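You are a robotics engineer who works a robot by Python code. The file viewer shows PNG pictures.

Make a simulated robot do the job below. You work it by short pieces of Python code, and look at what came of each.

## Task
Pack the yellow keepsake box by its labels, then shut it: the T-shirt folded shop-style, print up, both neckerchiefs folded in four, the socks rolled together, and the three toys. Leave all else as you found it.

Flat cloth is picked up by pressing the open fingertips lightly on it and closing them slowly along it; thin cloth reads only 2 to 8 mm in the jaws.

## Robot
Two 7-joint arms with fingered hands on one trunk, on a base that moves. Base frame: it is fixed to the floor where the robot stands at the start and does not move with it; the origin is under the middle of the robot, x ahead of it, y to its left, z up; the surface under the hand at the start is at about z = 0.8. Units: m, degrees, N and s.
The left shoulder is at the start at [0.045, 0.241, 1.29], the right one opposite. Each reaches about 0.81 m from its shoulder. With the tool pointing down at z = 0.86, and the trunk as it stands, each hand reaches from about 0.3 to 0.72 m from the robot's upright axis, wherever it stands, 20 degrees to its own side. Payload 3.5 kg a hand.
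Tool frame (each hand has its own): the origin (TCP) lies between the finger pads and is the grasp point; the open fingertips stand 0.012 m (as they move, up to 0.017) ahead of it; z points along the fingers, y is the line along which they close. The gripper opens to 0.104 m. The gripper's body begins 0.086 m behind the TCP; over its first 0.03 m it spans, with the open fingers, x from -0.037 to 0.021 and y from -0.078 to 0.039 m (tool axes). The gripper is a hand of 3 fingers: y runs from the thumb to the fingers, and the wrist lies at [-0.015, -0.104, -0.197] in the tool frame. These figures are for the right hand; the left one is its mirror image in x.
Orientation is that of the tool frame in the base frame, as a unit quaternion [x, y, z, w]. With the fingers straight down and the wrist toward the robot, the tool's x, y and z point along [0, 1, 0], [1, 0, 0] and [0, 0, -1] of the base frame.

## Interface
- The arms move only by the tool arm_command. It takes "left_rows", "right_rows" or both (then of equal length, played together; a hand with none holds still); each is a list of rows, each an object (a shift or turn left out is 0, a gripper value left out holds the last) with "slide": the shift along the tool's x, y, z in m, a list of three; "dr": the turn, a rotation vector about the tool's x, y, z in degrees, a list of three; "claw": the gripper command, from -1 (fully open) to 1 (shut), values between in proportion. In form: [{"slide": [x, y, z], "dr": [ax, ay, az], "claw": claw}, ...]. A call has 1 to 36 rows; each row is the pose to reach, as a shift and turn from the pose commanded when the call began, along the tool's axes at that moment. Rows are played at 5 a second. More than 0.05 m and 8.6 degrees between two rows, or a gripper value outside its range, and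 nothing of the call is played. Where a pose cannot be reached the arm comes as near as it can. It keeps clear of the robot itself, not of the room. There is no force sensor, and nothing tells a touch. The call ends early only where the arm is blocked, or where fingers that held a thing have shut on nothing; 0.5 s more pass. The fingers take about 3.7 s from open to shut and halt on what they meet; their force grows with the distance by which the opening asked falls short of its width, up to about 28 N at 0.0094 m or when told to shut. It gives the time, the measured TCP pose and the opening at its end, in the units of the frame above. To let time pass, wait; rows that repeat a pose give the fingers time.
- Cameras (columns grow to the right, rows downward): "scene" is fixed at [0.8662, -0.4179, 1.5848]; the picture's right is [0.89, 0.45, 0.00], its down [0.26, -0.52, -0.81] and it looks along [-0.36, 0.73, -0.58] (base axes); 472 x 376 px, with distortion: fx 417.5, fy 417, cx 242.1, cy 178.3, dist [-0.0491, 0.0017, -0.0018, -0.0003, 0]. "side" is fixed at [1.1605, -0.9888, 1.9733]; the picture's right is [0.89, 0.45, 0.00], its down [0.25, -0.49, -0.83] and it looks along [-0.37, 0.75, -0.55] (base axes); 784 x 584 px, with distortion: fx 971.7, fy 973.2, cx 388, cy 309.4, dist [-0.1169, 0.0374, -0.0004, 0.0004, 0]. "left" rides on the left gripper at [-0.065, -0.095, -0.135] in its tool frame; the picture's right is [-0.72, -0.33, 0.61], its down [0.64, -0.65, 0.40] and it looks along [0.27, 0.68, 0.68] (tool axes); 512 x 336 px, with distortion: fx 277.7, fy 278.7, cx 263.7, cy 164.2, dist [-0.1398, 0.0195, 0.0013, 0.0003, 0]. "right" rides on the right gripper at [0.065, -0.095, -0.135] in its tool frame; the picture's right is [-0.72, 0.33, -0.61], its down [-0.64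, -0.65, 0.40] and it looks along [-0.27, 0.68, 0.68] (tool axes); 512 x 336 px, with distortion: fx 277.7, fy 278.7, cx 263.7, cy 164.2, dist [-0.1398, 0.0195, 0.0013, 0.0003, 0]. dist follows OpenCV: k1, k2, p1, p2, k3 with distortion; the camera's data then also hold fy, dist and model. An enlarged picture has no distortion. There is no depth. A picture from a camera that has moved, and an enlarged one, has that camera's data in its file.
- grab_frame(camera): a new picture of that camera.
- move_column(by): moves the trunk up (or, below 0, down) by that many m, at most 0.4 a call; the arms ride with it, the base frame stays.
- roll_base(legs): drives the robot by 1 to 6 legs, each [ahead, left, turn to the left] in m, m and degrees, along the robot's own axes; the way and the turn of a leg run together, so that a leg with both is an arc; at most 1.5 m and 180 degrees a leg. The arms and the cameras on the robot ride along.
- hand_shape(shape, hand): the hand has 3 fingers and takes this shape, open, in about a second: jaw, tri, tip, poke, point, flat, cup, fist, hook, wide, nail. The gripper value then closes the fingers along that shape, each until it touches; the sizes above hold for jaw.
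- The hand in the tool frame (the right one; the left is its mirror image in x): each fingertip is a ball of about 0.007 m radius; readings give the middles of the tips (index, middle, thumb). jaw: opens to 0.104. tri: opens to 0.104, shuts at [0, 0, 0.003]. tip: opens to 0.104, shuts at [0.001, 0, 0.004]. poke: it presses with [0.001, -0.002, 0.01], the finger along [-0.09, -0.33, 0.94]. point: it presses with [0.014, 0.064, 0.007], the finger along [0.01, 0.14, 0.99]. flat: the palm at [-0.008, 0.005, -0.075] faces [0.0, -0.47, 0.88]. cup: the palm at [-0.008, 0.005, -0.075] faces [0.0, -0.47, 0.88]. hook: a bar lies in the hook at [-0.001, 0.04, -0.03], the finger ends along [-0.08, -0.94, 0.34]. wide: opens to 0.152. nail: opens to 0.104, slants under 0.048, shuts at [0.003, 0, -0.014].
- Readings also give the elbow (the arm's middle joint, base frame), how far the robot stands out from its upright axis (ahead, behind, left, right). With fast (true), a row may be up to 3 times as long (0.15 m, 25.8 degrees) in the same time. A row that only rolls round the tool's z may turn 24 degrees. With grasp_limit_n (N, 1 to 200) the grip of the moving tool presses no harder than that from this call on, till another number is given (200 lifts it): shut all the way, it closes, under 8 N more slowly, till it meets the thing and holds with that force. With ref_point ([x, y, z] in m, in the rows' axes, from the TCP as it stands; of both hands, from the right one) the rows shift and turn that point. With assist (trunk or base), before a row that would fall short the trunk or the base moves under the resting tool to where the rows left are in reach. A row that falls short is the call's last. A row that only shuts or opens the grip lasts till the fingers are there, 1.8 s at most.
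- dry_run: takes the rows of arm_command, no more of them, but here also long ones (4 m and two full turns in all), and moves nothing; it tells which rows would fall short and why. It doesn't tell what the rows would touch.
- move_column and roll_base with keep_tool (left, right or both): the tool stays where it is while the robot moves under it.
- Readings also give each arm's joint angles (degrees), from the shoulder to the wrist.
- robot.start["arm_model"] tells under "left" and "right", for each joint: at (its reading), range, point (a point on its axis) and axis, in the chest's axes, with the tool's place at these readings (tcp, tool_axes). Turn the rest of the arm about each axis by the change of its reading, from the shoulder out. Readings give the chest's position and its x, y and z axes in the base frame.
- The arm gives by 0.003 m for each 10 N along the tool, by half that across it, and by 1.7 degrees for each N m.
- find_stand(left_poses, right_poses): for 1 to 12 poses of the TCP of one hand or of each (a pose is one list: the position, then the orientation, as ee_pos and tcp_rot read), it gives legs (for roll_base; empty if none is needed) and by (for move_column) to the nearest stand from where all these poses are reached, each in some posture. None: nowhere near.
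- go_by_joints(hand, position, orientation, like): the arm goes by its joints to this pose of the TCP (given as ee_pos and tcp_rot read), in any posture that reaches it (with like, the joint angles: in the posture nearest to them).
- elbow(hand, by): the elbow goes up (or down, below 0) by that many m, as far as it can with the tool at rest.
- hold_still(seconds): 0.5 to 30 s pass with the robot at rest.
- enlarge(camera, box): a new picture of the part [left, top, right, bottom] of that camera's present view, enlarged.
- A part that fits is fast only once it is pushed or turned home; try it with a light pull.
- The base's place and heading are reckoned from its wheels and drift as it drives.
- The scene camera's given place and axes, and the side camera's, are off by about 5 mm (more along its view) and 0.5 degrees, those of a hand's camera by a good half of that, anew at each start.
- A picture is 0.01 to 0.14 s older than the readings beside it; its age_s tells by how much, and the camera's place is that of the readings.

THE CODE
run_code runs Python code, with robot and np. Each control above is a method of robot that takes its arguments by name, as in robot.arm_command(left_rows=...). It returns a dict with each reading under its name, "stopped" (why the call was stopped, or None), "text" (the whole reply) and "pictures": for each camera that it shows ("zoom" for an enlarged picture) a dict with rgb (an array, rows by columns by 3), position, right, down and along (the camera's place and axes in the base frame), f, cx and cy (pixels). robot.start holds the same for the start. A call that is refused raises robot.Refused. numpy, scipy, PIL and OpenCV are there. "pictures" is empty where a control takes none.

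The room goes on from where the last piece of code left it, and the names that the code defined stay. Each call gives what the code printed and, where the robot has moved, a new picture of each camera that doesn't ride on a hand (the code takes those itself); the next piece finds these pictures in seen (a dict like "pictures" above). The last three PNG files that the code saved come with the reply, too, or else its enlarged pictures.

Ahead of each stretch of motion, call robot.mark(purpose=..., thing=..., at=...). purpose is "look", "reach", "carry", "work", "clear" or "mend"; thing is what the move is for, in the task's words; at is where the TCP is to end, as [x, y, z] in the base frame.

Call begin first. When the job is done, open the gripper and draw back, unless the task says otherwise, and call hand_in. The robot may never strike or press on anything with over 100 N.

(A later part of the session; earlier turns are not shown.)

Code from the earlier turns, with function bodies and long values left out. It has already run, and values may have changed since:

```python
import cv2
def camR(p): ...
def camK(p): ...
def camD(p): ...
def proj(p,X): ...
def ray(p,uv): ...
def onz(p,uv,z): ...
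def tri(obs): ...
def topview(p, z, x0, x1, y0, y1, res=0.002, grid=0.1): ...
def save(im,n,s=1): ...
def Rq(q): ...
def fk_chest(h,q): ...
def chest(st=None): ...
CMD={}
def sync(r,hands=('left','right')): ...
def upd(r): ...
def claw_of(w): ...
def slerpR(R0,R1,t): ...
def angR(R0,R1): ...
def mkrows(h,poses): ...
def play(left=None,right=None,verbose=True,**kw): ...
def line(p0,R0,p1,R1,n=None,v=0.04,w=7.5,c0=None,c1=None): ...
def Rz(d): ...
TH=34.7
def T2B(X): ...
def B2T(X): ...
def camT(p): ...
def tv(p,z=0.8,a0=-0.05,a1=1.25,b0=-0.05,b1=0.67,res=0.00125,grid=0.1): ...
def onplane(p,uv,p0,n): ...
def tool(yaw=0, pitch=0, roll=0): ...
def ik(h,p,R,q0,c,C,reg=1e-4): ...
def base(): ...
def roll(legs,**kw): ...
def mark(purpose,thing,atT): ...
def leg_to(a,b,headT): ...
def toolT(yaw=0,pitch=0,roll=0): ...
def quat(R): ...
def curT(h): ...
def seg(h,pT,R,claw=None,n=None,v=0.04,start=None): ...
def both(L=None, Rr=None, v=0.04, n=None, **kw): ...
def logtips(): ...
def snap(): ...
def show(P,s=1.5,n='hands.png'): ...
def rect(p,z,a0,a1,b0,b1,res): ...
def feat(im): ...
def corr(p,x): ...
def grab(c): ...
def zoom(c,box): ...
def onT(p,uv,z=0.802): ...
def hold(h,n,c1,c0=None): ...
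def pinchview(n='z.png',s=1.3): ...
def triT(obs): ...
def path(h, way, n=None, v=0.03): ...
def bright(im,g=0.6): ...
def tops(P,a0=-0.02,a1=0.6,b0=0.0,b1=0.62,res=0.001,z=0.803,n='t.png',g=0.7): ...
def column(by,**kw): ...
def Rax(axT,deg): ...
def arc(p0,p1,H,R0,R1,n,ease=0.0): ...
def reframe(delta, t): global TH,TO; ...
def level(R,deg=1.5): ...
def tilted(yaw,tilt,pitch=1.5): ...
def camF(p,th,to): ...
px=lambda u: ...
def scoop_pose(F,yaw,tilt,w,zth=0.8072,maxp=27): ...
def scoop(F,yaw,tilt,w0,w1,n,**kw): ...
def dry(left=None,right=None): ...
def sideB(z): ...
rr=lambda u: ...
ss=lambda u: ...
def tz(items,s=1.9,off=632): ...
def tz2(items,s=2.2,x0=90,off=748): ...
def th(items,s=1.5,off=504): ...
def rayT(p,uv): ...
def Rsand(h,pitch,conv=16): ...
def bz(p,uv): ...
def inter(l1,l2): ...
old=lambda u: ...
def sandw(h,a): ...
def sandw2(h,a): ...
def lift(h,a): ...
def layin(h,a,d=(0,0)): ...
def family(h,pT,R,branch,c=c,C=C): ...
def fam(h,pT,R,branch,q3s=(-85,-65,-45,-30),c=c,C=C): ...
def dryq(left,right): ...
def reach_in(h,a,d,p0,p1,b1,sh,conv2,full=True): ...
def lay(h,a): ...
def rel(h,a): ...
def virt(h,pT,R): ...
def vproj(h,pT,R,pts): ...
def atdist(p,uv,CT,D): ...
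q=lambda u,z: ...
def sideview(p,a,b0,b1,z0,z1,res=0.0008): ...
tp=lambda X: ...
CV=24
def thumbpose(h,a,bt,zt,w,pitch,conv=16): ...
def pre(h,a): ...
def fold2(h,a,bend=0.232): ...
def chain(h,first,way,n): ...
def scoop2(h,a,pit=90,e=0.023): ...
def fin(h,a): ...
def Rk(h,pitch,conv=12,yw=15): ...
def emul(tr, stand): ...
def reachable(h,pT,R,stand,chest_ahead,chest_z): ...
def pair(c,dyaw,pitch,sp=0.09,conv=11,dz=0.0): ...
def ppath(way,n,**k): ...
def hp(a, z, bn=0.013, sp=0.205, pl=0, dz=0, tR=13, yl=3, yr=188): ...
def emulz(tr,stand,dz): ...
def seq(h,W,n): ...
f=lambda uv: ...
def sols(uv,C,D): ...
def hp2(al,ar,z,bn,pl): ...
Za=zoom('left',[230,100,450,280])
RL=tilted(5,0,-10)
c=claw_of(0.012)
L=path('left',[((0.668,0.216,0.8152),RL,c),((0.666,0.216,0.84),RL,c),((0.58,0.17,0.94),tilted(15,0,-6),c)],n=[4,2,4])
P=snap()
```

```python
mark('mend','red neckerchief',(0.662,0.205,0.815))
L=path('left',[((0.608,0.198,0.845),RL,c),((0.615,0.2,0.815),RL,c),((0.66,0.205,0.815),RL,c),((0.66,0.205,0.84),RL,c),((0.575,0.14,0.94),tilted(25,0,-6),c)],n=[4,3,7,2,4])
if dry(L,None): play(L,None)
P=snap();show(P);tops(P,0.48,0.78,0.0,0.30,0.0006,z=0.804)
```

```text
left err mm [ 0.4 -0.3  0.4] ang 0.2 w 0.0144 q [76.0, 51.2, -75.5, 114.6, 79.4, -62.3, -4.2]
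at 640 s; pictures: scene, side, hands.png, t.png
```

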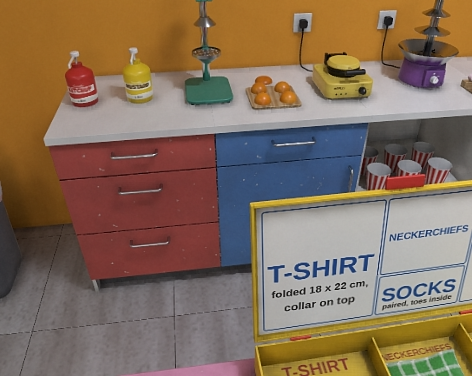

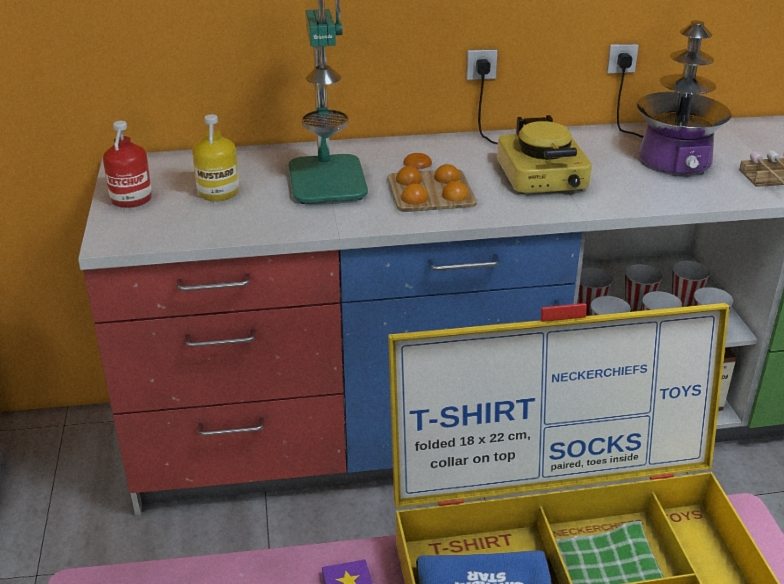

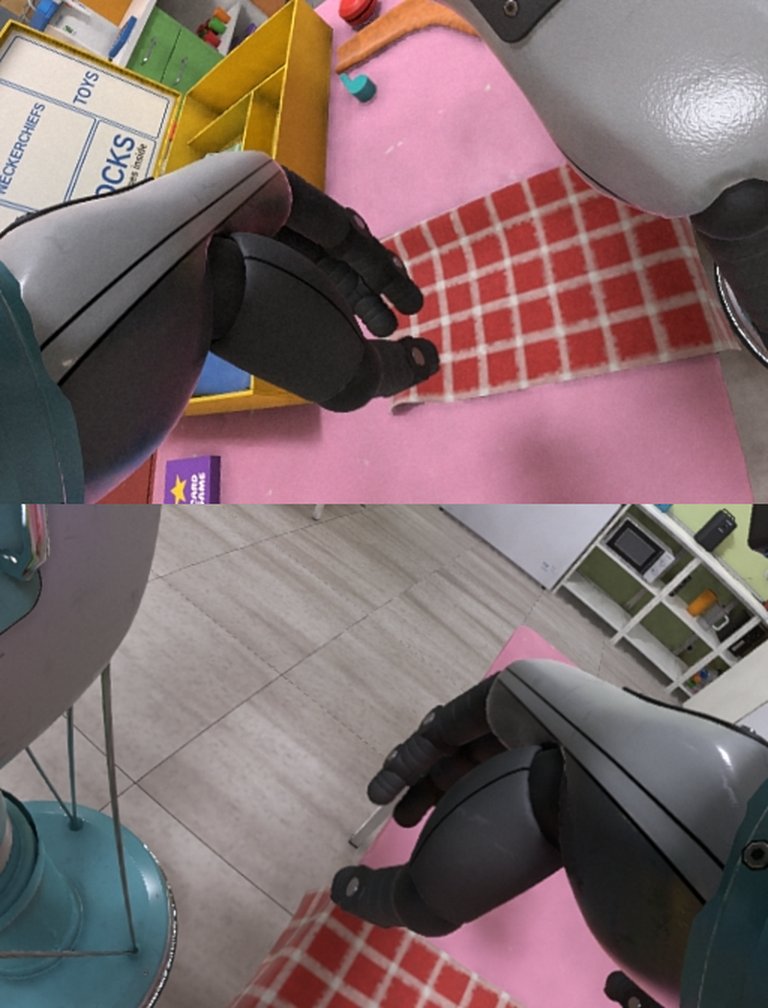

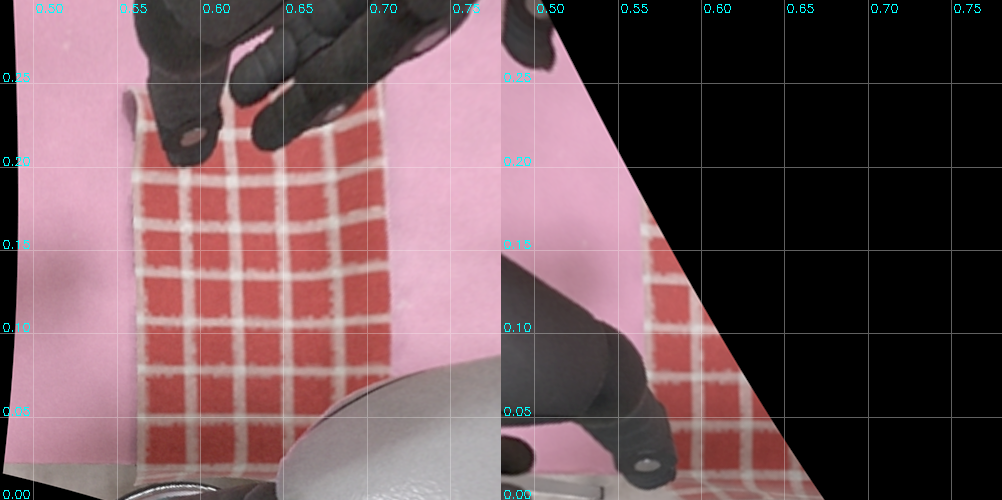

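```python
AC=0.637;aL,aR=AC-0.0495,AC+0.0495
mark('reach','red neckerchief',(AC,-0.05,0.79))
r=roll([leg_to(AC,-0.45,90)])
r=column(-0.06)
print(curT('left'),curT('right'))
c7=claw_of(0.07)
def topre():
    L=path('left',[((0.50,0.0,0.90),Rsand('left',20,10),claw_of(0.04)),((0.53,-0.045,0.84),Rsand('left',55,18),c7),pre('left',aL)],n=[12,6,5])
    Rr=path('right',[((0.74,-0.03,0.90),Rsand('right',20,10),claw_of(0.04)),((0.745,-0.045,0.84),Rsand('right',55,18),c7),pre('right',aR)],n=[12,6,5])
    return L,Rr
L,Rr=topre()
print(max(angR(L[i][1],L[i+1][1]) for i in range(len(L)-1)),max(angR(Rr[i][1],Rr[i+1][1]) for i in range(len(L)-1)))
L2=chain('left',L,scoop2('left',aL)+fold2('left',aL),[5,2,2,2,4,4]+[3,3,4,4,3,3]);R2=chain('right',Rr,scoop2('right',aR)+fold2('right',aR),[5,2,2,2,4,4]+[3,3,4,4,3,3])
print(dry(L,Rr),dry(L+L2,Rr+R2))
```

```text
stopped None base T [ 0.6401 -0.445 ] head T 89.8
stopped None chest [ 0.6357 -0.3827  1.1494] [-0.5767  0.7976 -0.1768] [-0.243, 0.511] [0.48, 0.24, 0.52, 0.3]
[ 0.4936 -0.002   0.8811] [ 0.5179 -0.1378  0.8713]
6.116121652936435 8.295988399418702
left hand would fall short: row 12, 13, 14, 15, 16 (row 12: joint 4 at its end (1 is at the shoulder); short by 0.004 m and 7.0 degrees; another posture of the arm reaches the last pose; with assist the robot looks for a place from which the rows are in reach)
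right hand would fall short: row 9, 10, 11, 12, 13, 14, 15, 16, 17, 18, 19 (row 9: joint 4 at its end (1 is at the shoulder); short by 0.013 m and 5.0 degrees; another posture of the arm reaches the last pose; with assist the robot looks for a place from which the rows are in reach)
left hand would fall short: row 8, 9, 10 (row 8: joint 4 at its end (1 is at the shoulder); short by 0.012 m and 11.0 degrees; another posture of the arm reaches the last pose; with assist the robot looks for a place from which the rows are in reach)
right hand would fall short: row 6, 7, 8, 9, 10, 11, 12 (row 6: joint 4 at its end (1 is at the shoulder); short by 0.034 m and 13.0 degrees; another posture of the arm reaches the last pose; with assist the robot looks for a place from which the rows are in reach)
False False
at 643 s; pictures: scene, side
```

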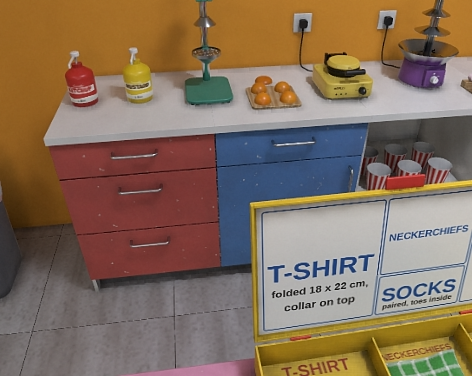

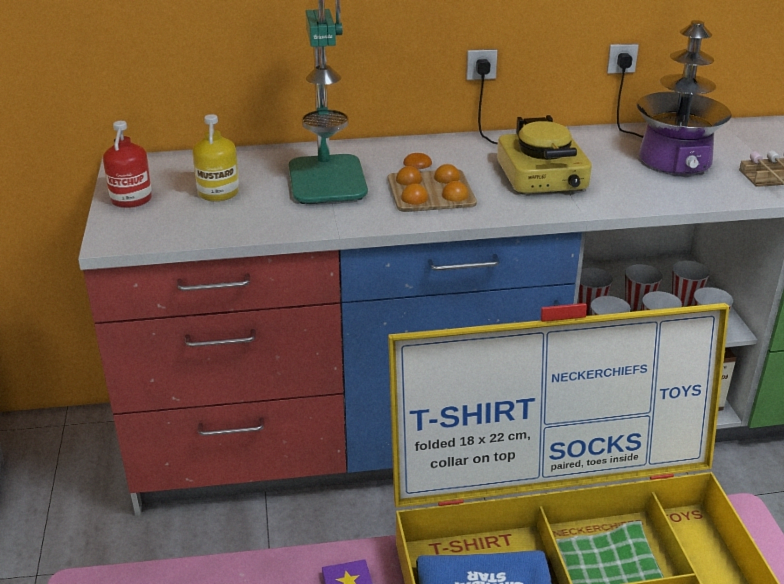

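```python
def topre():
    L=path('left',[((0.50,0.06,0.87),Rsand('left',20,10),claw_of(0.04)),((0.53,-0.01,0.85),Rsand('left',60,18),c7),pre('left',aL)],n=[13,6,5])
    Rr=path('right',[((0.745,0.06,0.87),Rsand('right',20,10),claw_of(0.04)),((0.745,-0.01,0.85),Rsand('right',60,18),c7),pre('right',aR)],n=[13,6,5])
    return L,Rr
L,Rr=topre()
print(max(angR(L[i][1],L[i+1][1]) for i in range(len(L)-1)),max(angR(Rr[i][1],Rr[i+1][1]) for i in range(len(L)-1)))
L2=chain('left',L,scoop2('left',aL)+fold2('left',aL),[5,2,2,2,4,4]+[3,3,4,4,3,3]);R2=chain('right',Rr,scoop2('right',aR)+fold2('right',aR),[5,2,2,2,4,4]+[3,3,4,4,3,3])
ok=dry(L,Rr);print(ok,dry(L+L2,Rr+R2))
```

```text
6.79333498927835 7.657835445617268
True True
at 643 s; pictures: scene, side
```

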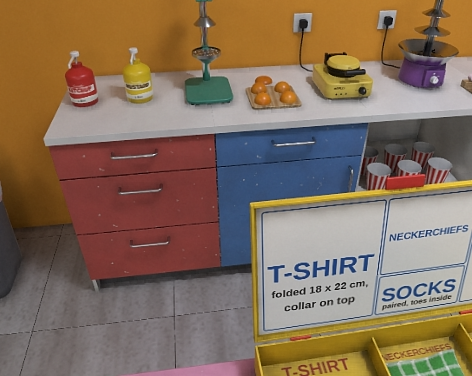

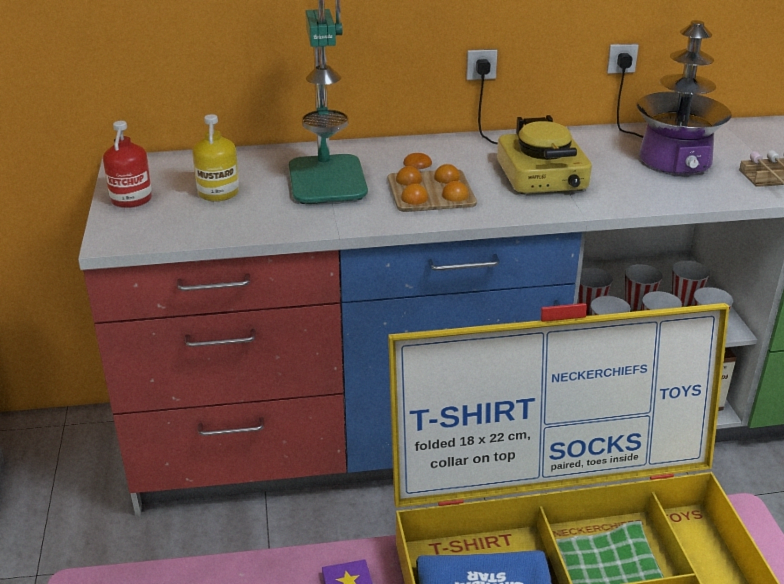

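```python
mark('reach','red neckerchief',(AC,-0.05,0.79))
play(L[:13],Rr[:13]);PA=snap()
if dry(L[13:],Rr[13:]): play(L[13:],Rr[13:])
P=snap();show(P);tops(PA,0.48,0.80,-0.06,0.30,0.0007,z=0.803)
```

```text
left err mm [-0.5  0.1 -0.9] ang 0.2 w 0.0392 q [34.8, 39.5, -46.0, 130.7, 3.2, -74.8, 63.3]
right err mm [-0.5  0.5 -0.1] ang 0.2 w 0.0389 q [36.6, 32.8, -48.7, 128.6, -0.1, -78.2, 61.7]
left err mm [-0.3  1.  -0.7] ang 0.2 w 0.071 q [10.5, 28.1, -64.8, 83.5, -133.4, -73.2, 149.0]
right err mm [-0.1 -0.2  0.1] ang 0.1 w 0.0696 q [11.5, 28.5, -66.1, 83.7, -132.8, -73.2, 149.1]
at 649 s; pictures: scene, side, hands.png, t.png
```

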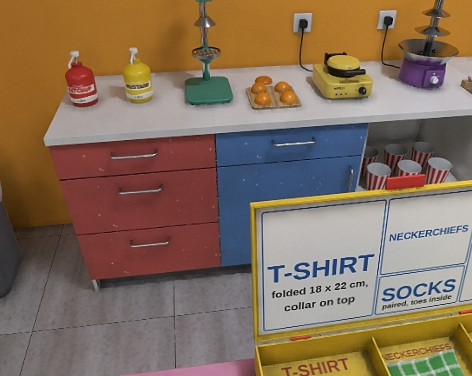

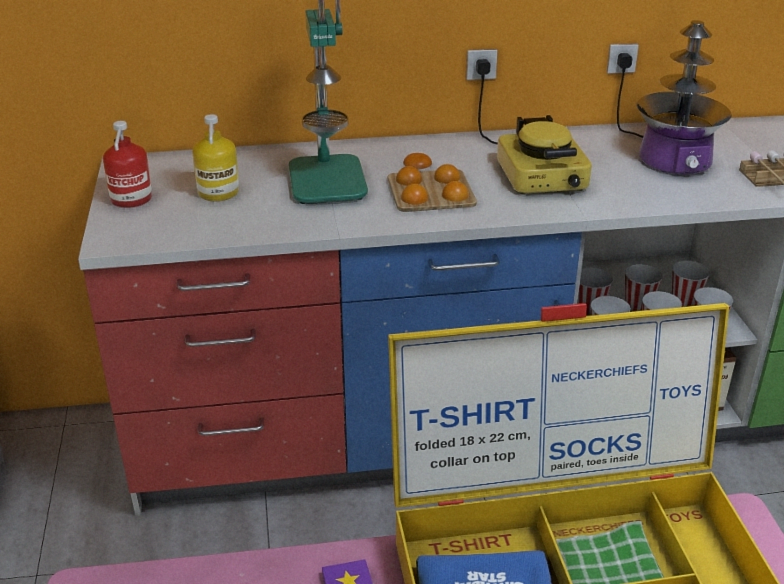

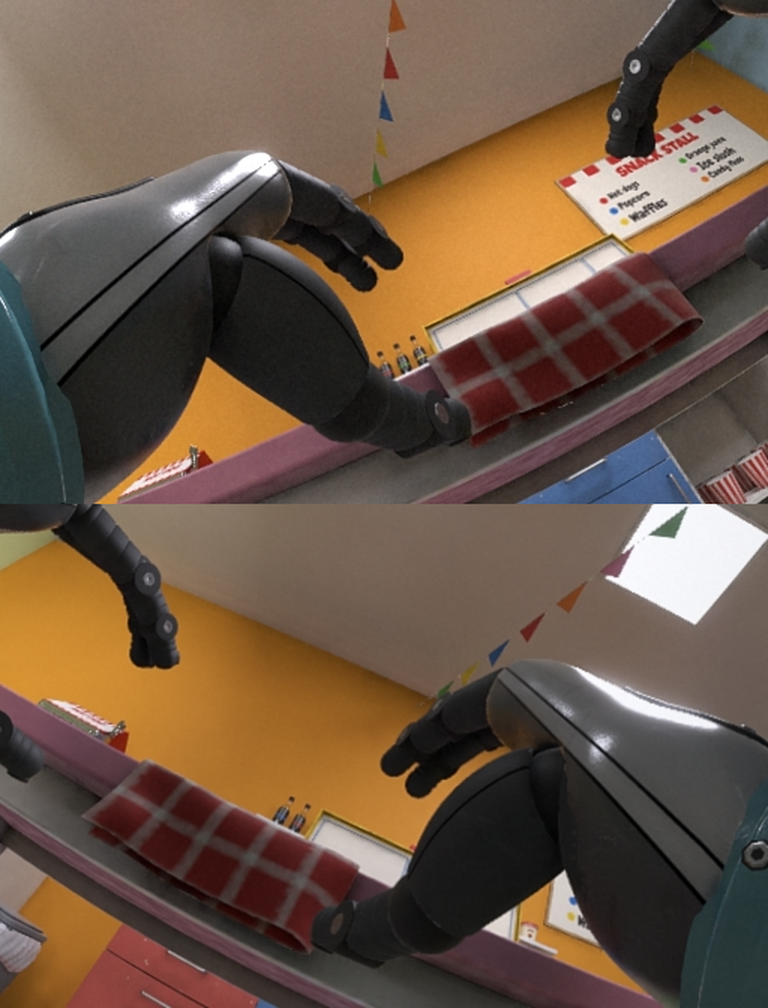

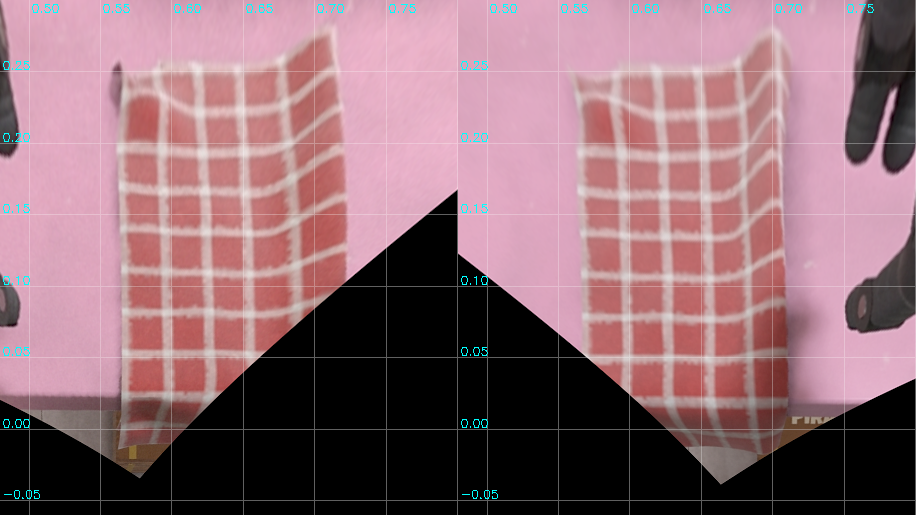

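```python
th([('topL',(470,433),(82,817)),('lowL',(473,446),(89,835)),('foldR',(702,322),(312,950)),('s1',(527,410),(123,843)),('s3',(628,360),(216,898)),('edgeL',(429,361),(148,760)),('edgeR',(646,252),(360,867))])
print(vproj('left',curT('left'),CMD['left'][1],[(0.5,0.021,0.773),(0.5,0.021,0.80),(0.75,0.021,0.773),(0.75,0.021,0.80)]))
Im=np.vstack([P['left']['rgb'],P['right']['rgb']]).copy();Im=cv2.resize(bright(Im,0.7),None,fx=2,fy=2)
for i,h in enumerate(('left','right')):
    for b_,z_,col in((0.021,0.773,(0,255,0)),(0.021,0.80,(0,255,255)),(0.046,0.773,(255,255,0))):
        uv=np.array(proj(P[h],np.array([T2B((a,b_,z_)) for a in np.arange(0.46,0.82,0.02)])))
        for u,v in uv: cv2.circle(Im,(int(u*2),int(v*2)+i*672),2,col,-1)
save(Im,'a.png')
```

```text
topL [0.569 0.004 0.748] [0.001 0.001]
lowL [0.568 0.022 0.746] [0.0011 0.0011]
foldR [0.706 0.017 0.746] [0.0004 0.0004]
s1 [0.598 0.002 0.747] [0.0002 0.0002]
s3 [0.654 0.004 0.745] [0. 0.]
edgeL [0.566 0.02  0.799] [0.0006 0.0006]
edgeR [0.711 0.019 0.798] [0.0009 0.0009]
[[227, 301], [218, 271], [484, 170], [462, 150]]
at 649 s; pictures: a.png
```

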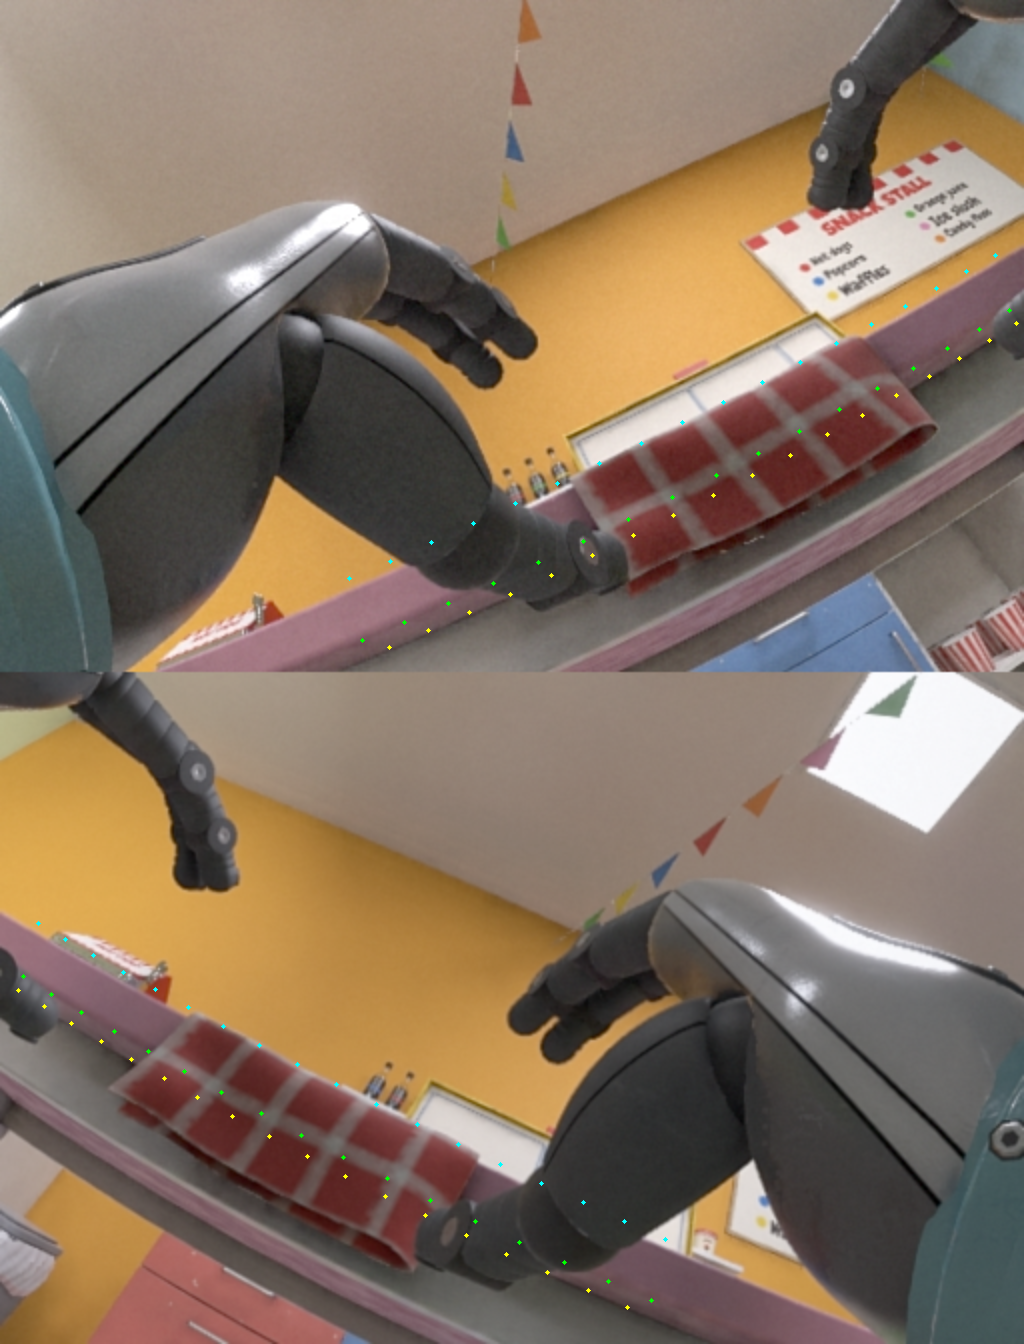

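```python
def isect(r1,r2):
    (o1,d1),(o2,d2)=r1,r2
    t=np.linalg.solve(np.array([d1,-d2]).T,o2-o1);return o1+t[0]*d1
Za=zoom('left',[110,240,260,336]);Zb=zoom('right',[260,250,410,336])
save(bright(np.hstack([Za['rgb'],Zb['rgb']]),0.6),'a.png',1.5)
save(bright(np.hstack([PA['left']['rgb'][200:336,256:512],PA['right']['rgb'][200:336,0:256]]),0.7),'b.png',3)
```

```text
at 649 s; pictures: a.png, b.png
```

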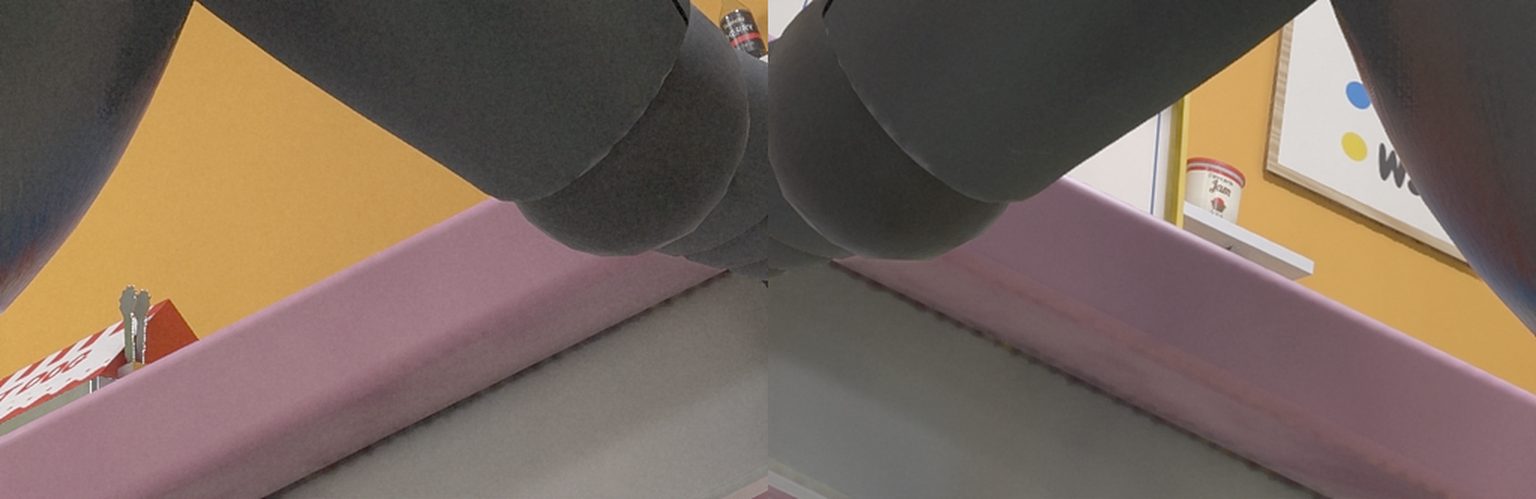

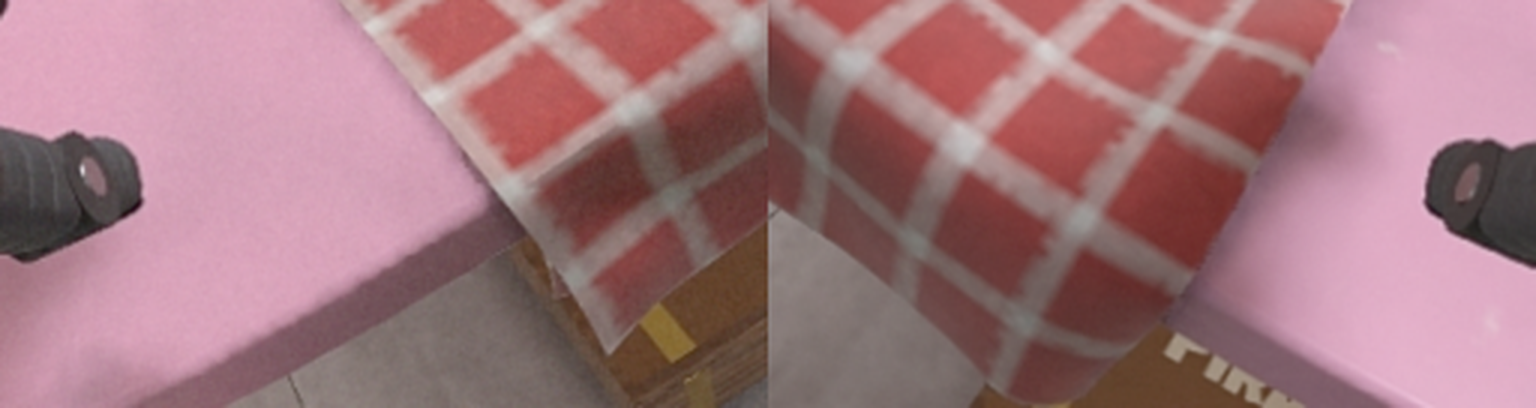

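```python
fa=lambda uv:np.array(uv)/3+[256,200];fb=lambda uv:(np.array(uv)-[768,0])/3+[0,200]
print('top L',isect(bz(PA['left'],fa((350,293))),bz(Za,np.array((350,267))/1.5)))
print('low L',isect(bz(PA['left'],fa((400,310))),bz(Za,np.array((400,370))/1.5)))
print('top R',isect(bz(PA['right'],fb((1300,348))),bz(Zb,np.array((1300-768,285))/1.5)))
print('low R',isect(bz(PA['right'],fb((1260,368))),bz(Zb,np.array((1200-768,365))/1.5)))
for Z,uv in((Za,(450,405)),(Zb,(1100-768,390))):
    o,d=bz(Z,np.array(uv)/1.5);print(o,[ (z,round(o[0]+(z-o[1])/d[1],4)) for z in(0.771,0.773,0.775)])
```

```text
top L [0.0253 0.7971]
low L [0.0274 0.7763]
top R [0.022  0.7977]
low R [0.0241 0.7778]
[-0.2041  0.705 ] [(0.771, np.float64(0.0423)), (0.773, np.float64(0.0498)), (0.775, np.float64(0.0573))]
[-0.2086  0.706 ] [(0.771, np.float64(0.0394)), (0.773, np.float64(0.047)), (0.775, np.float64(0.0546))]
at 649 s; pictures: none, as the robot has not moved
```

```python
AC=0.639;aL,aR=AC-0.0485,AC+0.0485
def scoop3(h,a,pit=90,e=0.024):
    s=1 if h=='left' else -1
    return [thumbpose(h,a-s*0.008,-0.015,0.73,0.076,pit-2,CV),thumbpose(h,a,e+0.010,0.73,0.076,pit,CV),thumbpose(h,a,e+0.010,0.754,0.064,pit,CV),thumbpose(h,a,e-0.002,0.761,0.056,pit,CV),thumbpose(h,a,e-0.014,0.77,0.048,pit,CV),thumbpose(h,a,e-0.017,0.79,0.024,pit-3,CV),thumbpose(h,a,e-0.017,0.797,0.004,pit-6,CV)]
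n=[3,3,3,2,2,4,4]
L=path('left',scoop3('left',aL),n=n);Rr=path('right',scoop3('right',aR),n=n)
L2=chain('left',L,fold2('left',aL,0.215),[3,3,4,4,3,3]);R2=chain('right',Rr,fold2('right',aR,0.215),[3,3,4,4,3,3])
ok=dry(L,Rr);ok2=dry(L+L2,Rr+R2);print(ok,ok2)
if ok and ok2:
    mark('reach','red neckerchief',(AC,0.005,0.80))
    play(L[:11],Rr[:11])
    P=snap();show(P)
```

```text
True True
left err mm [-0.8  0.7 -1.1] ang 0.2 w 0.0529 q [21.3, 19.5, -65.4, 69.8, -133.8, -74.3, 153.5]
right err mm [-0.3  0.7 -0.6] ang 0.3 w 0.0548 q [22.1, 20.2, -66.5, 69.9, -133.3, -74.4, 153.9]
at 652 s; pictures: scene, side, hands.png
```

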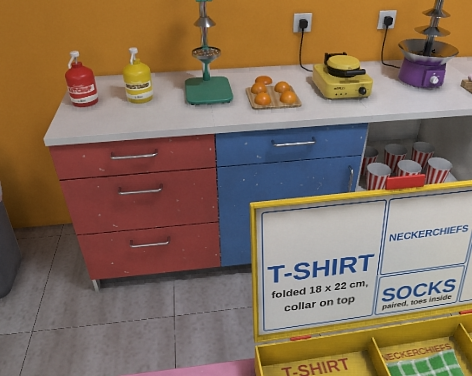

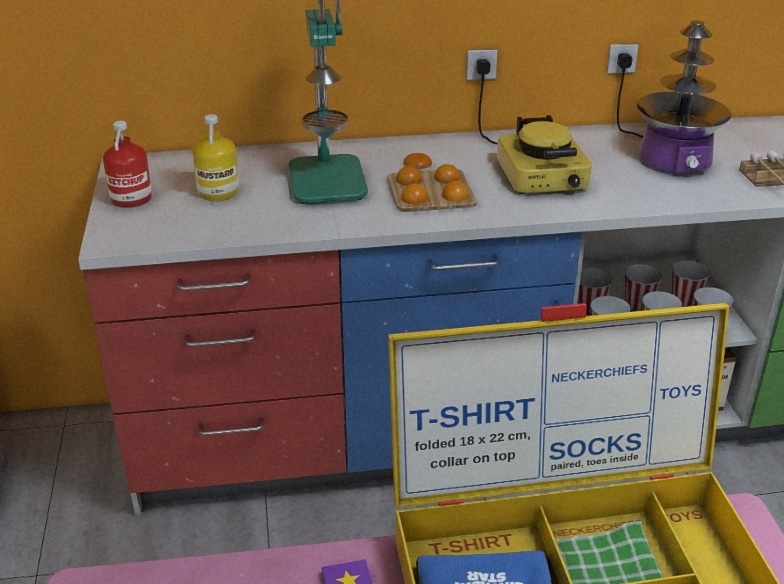

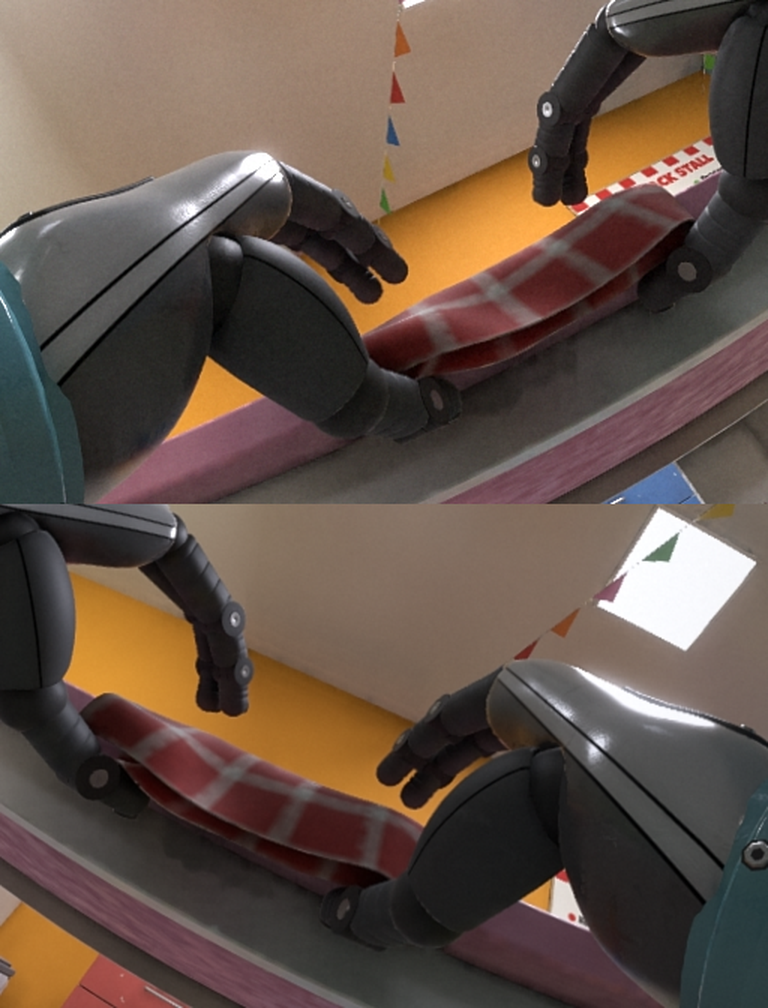

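```python
Za=zoom('left',[380,100,512,230]);Zb=zoom('right',[20,105,160,235])
save(bright(np.hstack([Za['rgb'],Zb['rgb']]),0.5),'a.png',1.5)
th([('topS2',(525,322),(200,806)),('lowS2',(545,340),(205,828))])
```

```text
topS2 [ 0.628 -0.005  0.761] [0.001 0.001]
lowS2 [0.632 0.002 0.756] [0.0001 0.0001]
at 652 s; pictures: a.png
```

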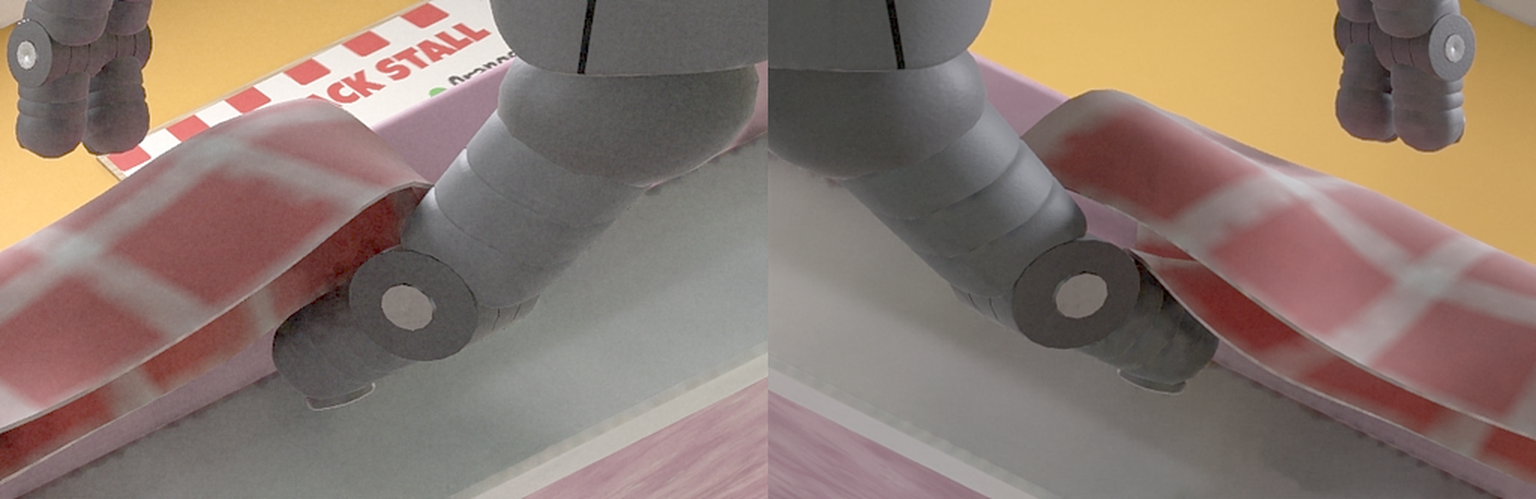

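```python
e=0.024
def sc(h,a): return [thumbpose(h,a,e-0.0115,0.771,0.048,90,CV),thumbpose(h,a,e-0.0125,0.79,0.024,87,CV),thumbpose(h,a,e-0.0125,0.797,0.004,84,CV)]
L=path('left',sc('left',aL),n=[2,4,4]);Rr=path('right',sc('right',aR),n=[2,4,4])
L+=[(L[-1][0],L[-1][1],1.0)]*2;Rr+=[(Rr[-1][0],Rr[-1][1],1.0)]*2
if dry(L,Rr): play(L,Rr,grasp_limit_n=9)
logtips();print(curT('left'),curT('right'))
P=snap();show(P)
```

```text
left err mm [-0.4  0.5 -0.6] ang 0.2 w 0.0 q [16.8, 23.4, -62.6, 82.2, -130.2, -65.2, 148.8]
right err mm [-0.4  0.2  0.4] ang 0.2 w 0.0 q [17.6, 24.3, -63.6, 82.5, -129.5, -65.1, 149.3]
left 1.0 0.0 [[-0.0055, 0.0039, 0.004], [0.0127, 0.0048, 0.0049], [0.0007, -0.0109, 0.0038]]
right 1.0 0.0 [[0.0057, 0.0016, 0.0041], [-0.0126, 0.0038, 0.0055], [-0.0004, -0.011, 0.0036]]
[0.5893 0.0098 0.8072] [0.6887 0.0098 0.8072]
at 656 s; pictures: scene, side, hands.png
```

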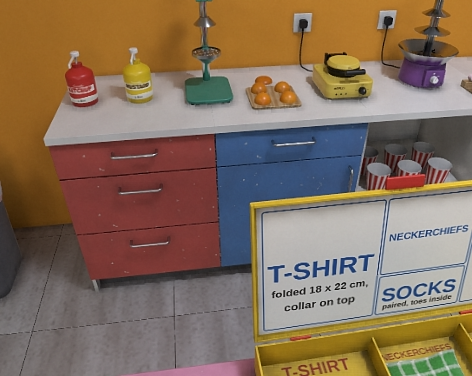

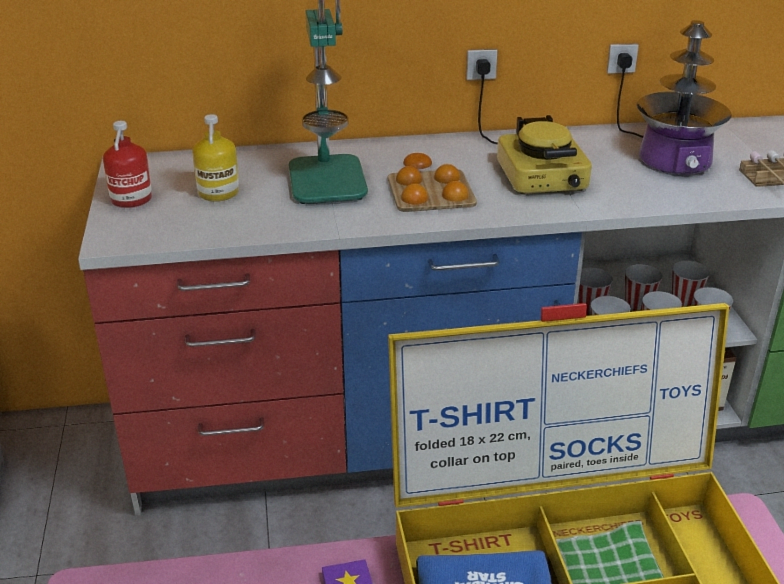

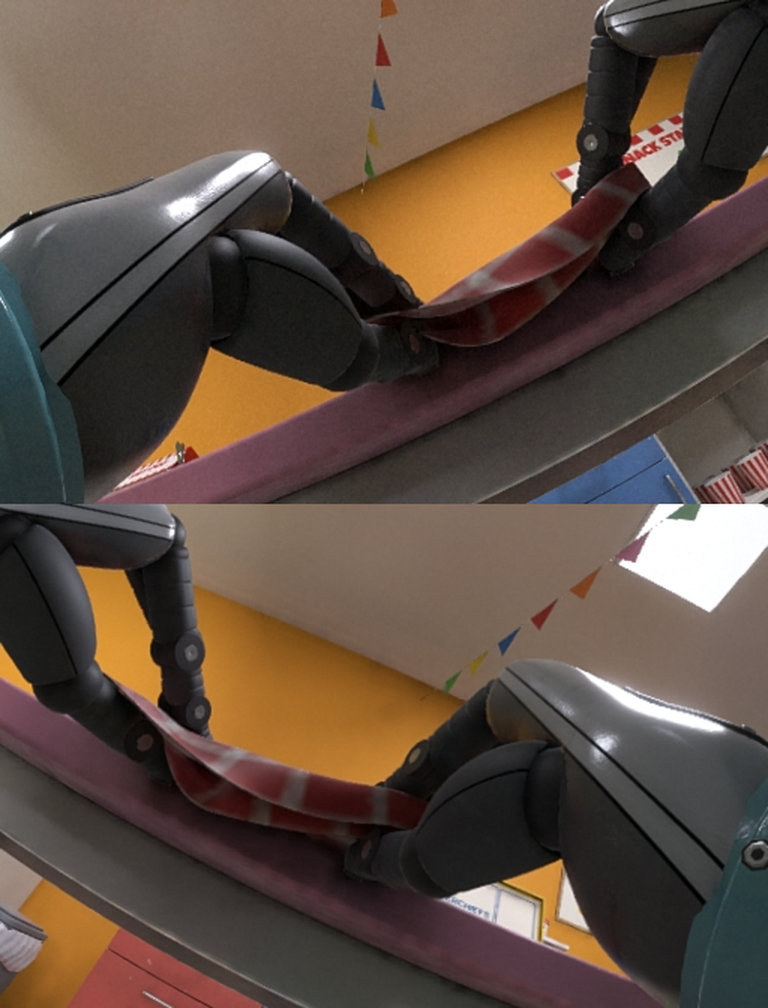

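```python
def fold3(h,a,bend=0.205):
    return [((a,b,z),Rsand(h,p,CV)) for b,z,p in((0.015,0.83,72),(0.042,0.853,55),(0.09,0.869,33),(0.145,0.866,14),(bend-0.021,0.842,0),(bend-0.004,0.825,-8))]
aL2,aR2=0.5893,0.6887
n=[3,3,4,4,3,3]
L=path('left',fold3('left',aL2),n=n);Rr=path('right',fold3('right',aR2),n=n)
mark('work','red neckerchief',(AC,0.203,0.824))
if dry(L,Rr): play(L,Rr)
P=snap();show(P);tops(P,0.5,0.8,0.04,0.32,0.0006,z=0.808)
```

```text
left err mm [-0.4  0.5 -0.7] ang 0.5 w 0.0 q [63.0, 14.2, -48.2, 69.1, 42.1, -64.1, 46.8]
right err mm [-0.5  0.2  0.6] ang 0.4 w 0.0 q [64.2, 14.6, -50.2, 68.3, 44.1, -63.1, 46.8]
at 661 s; pictures: scene, side, hands.png, t.png
```

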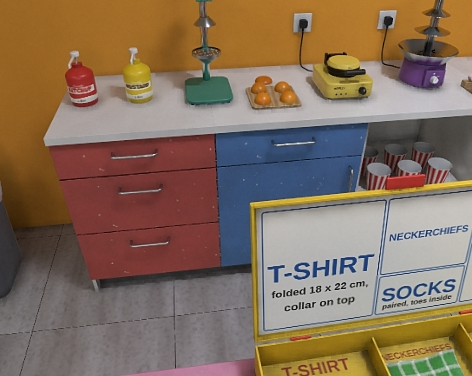

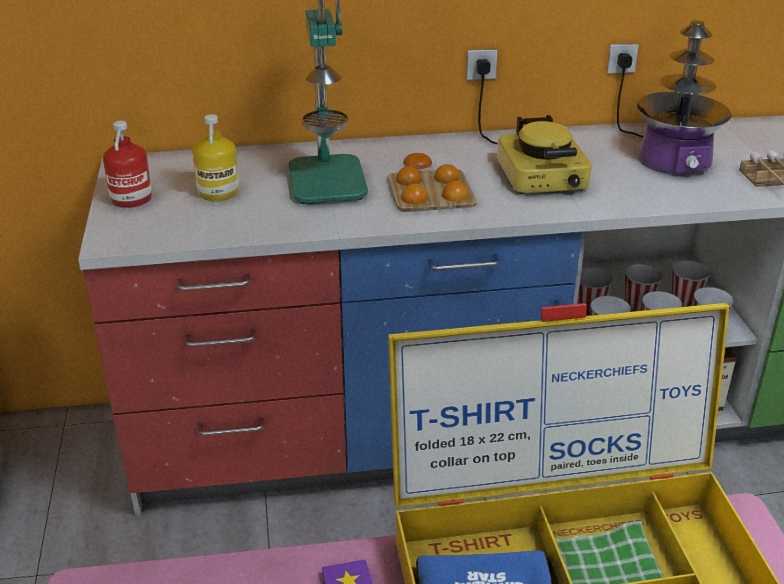

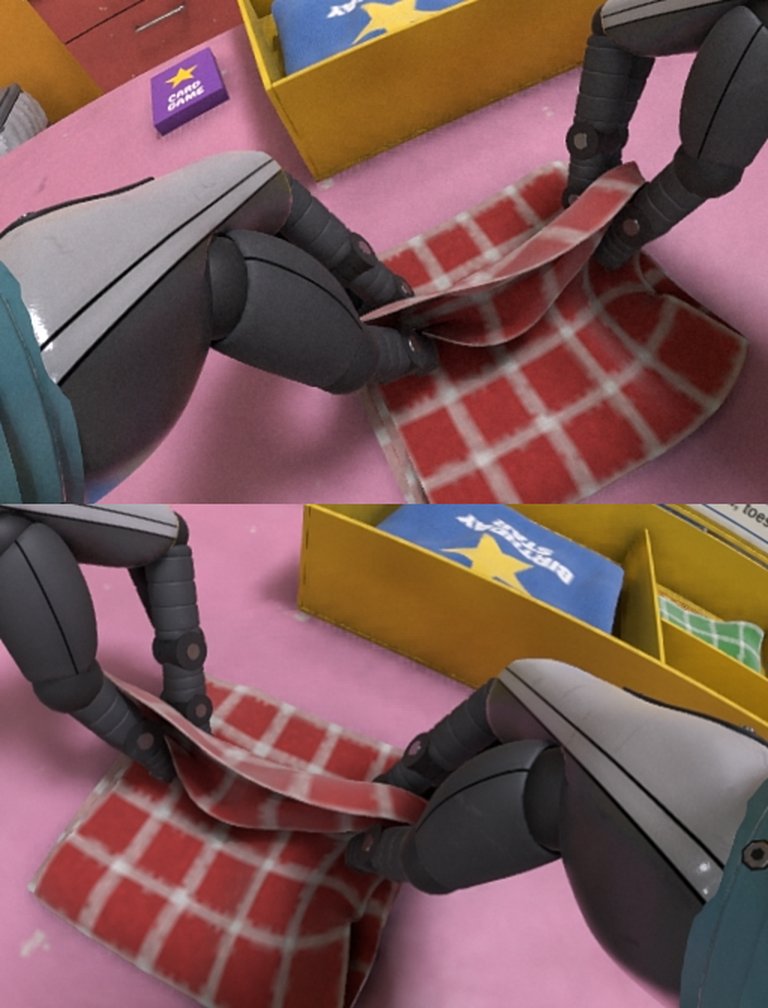

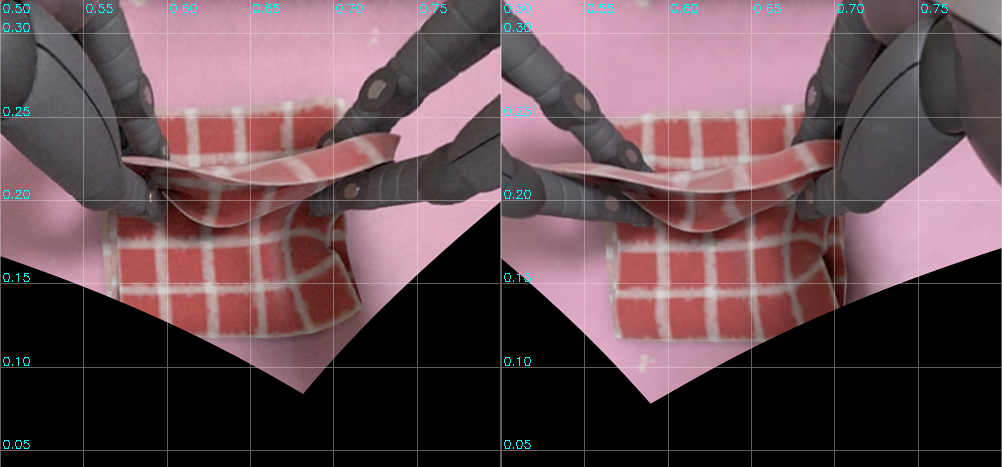

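```python
mark('clear','red neckerchief',(AC,0.265,0.88))
c=claw_of(0.036)
def fin2(h,a):
    R=Rsand(h,-8,CV);s=1 if h=='left' else -1
    return path(h,[((a,0.205,0.827),R,claw_of(0.016)),((a,0.218,0.829),R,c),((a,0.25,0.838),R,c),((a-s*0.005,0.262,0.875),R,c)],n=[3,4,3,2])
L=fin2('left',aL2);Rr=fin2('right',aR2)
if dry(L,Rr): play(L,Rr)
P=snap();show(P);tops(P,0.5,0.8,0.04,0.32,0.0006,z=0.808)
```

```text
left err mm [-0.3  0.6 -0.4] ang 0.3 w 0.0333 q [76.5, 5.7, -44.9, 44.3, 48.2, -62.6, 34.0]
right err mm [-0.2  0.1  0.2] ang 0.3 w 0.0363 q [77.1, 5.8, -46.8, 43.9, 50.0, -61.5, 33.8]
at 664 s; pictures: scene, side, hands.png, t.png
```

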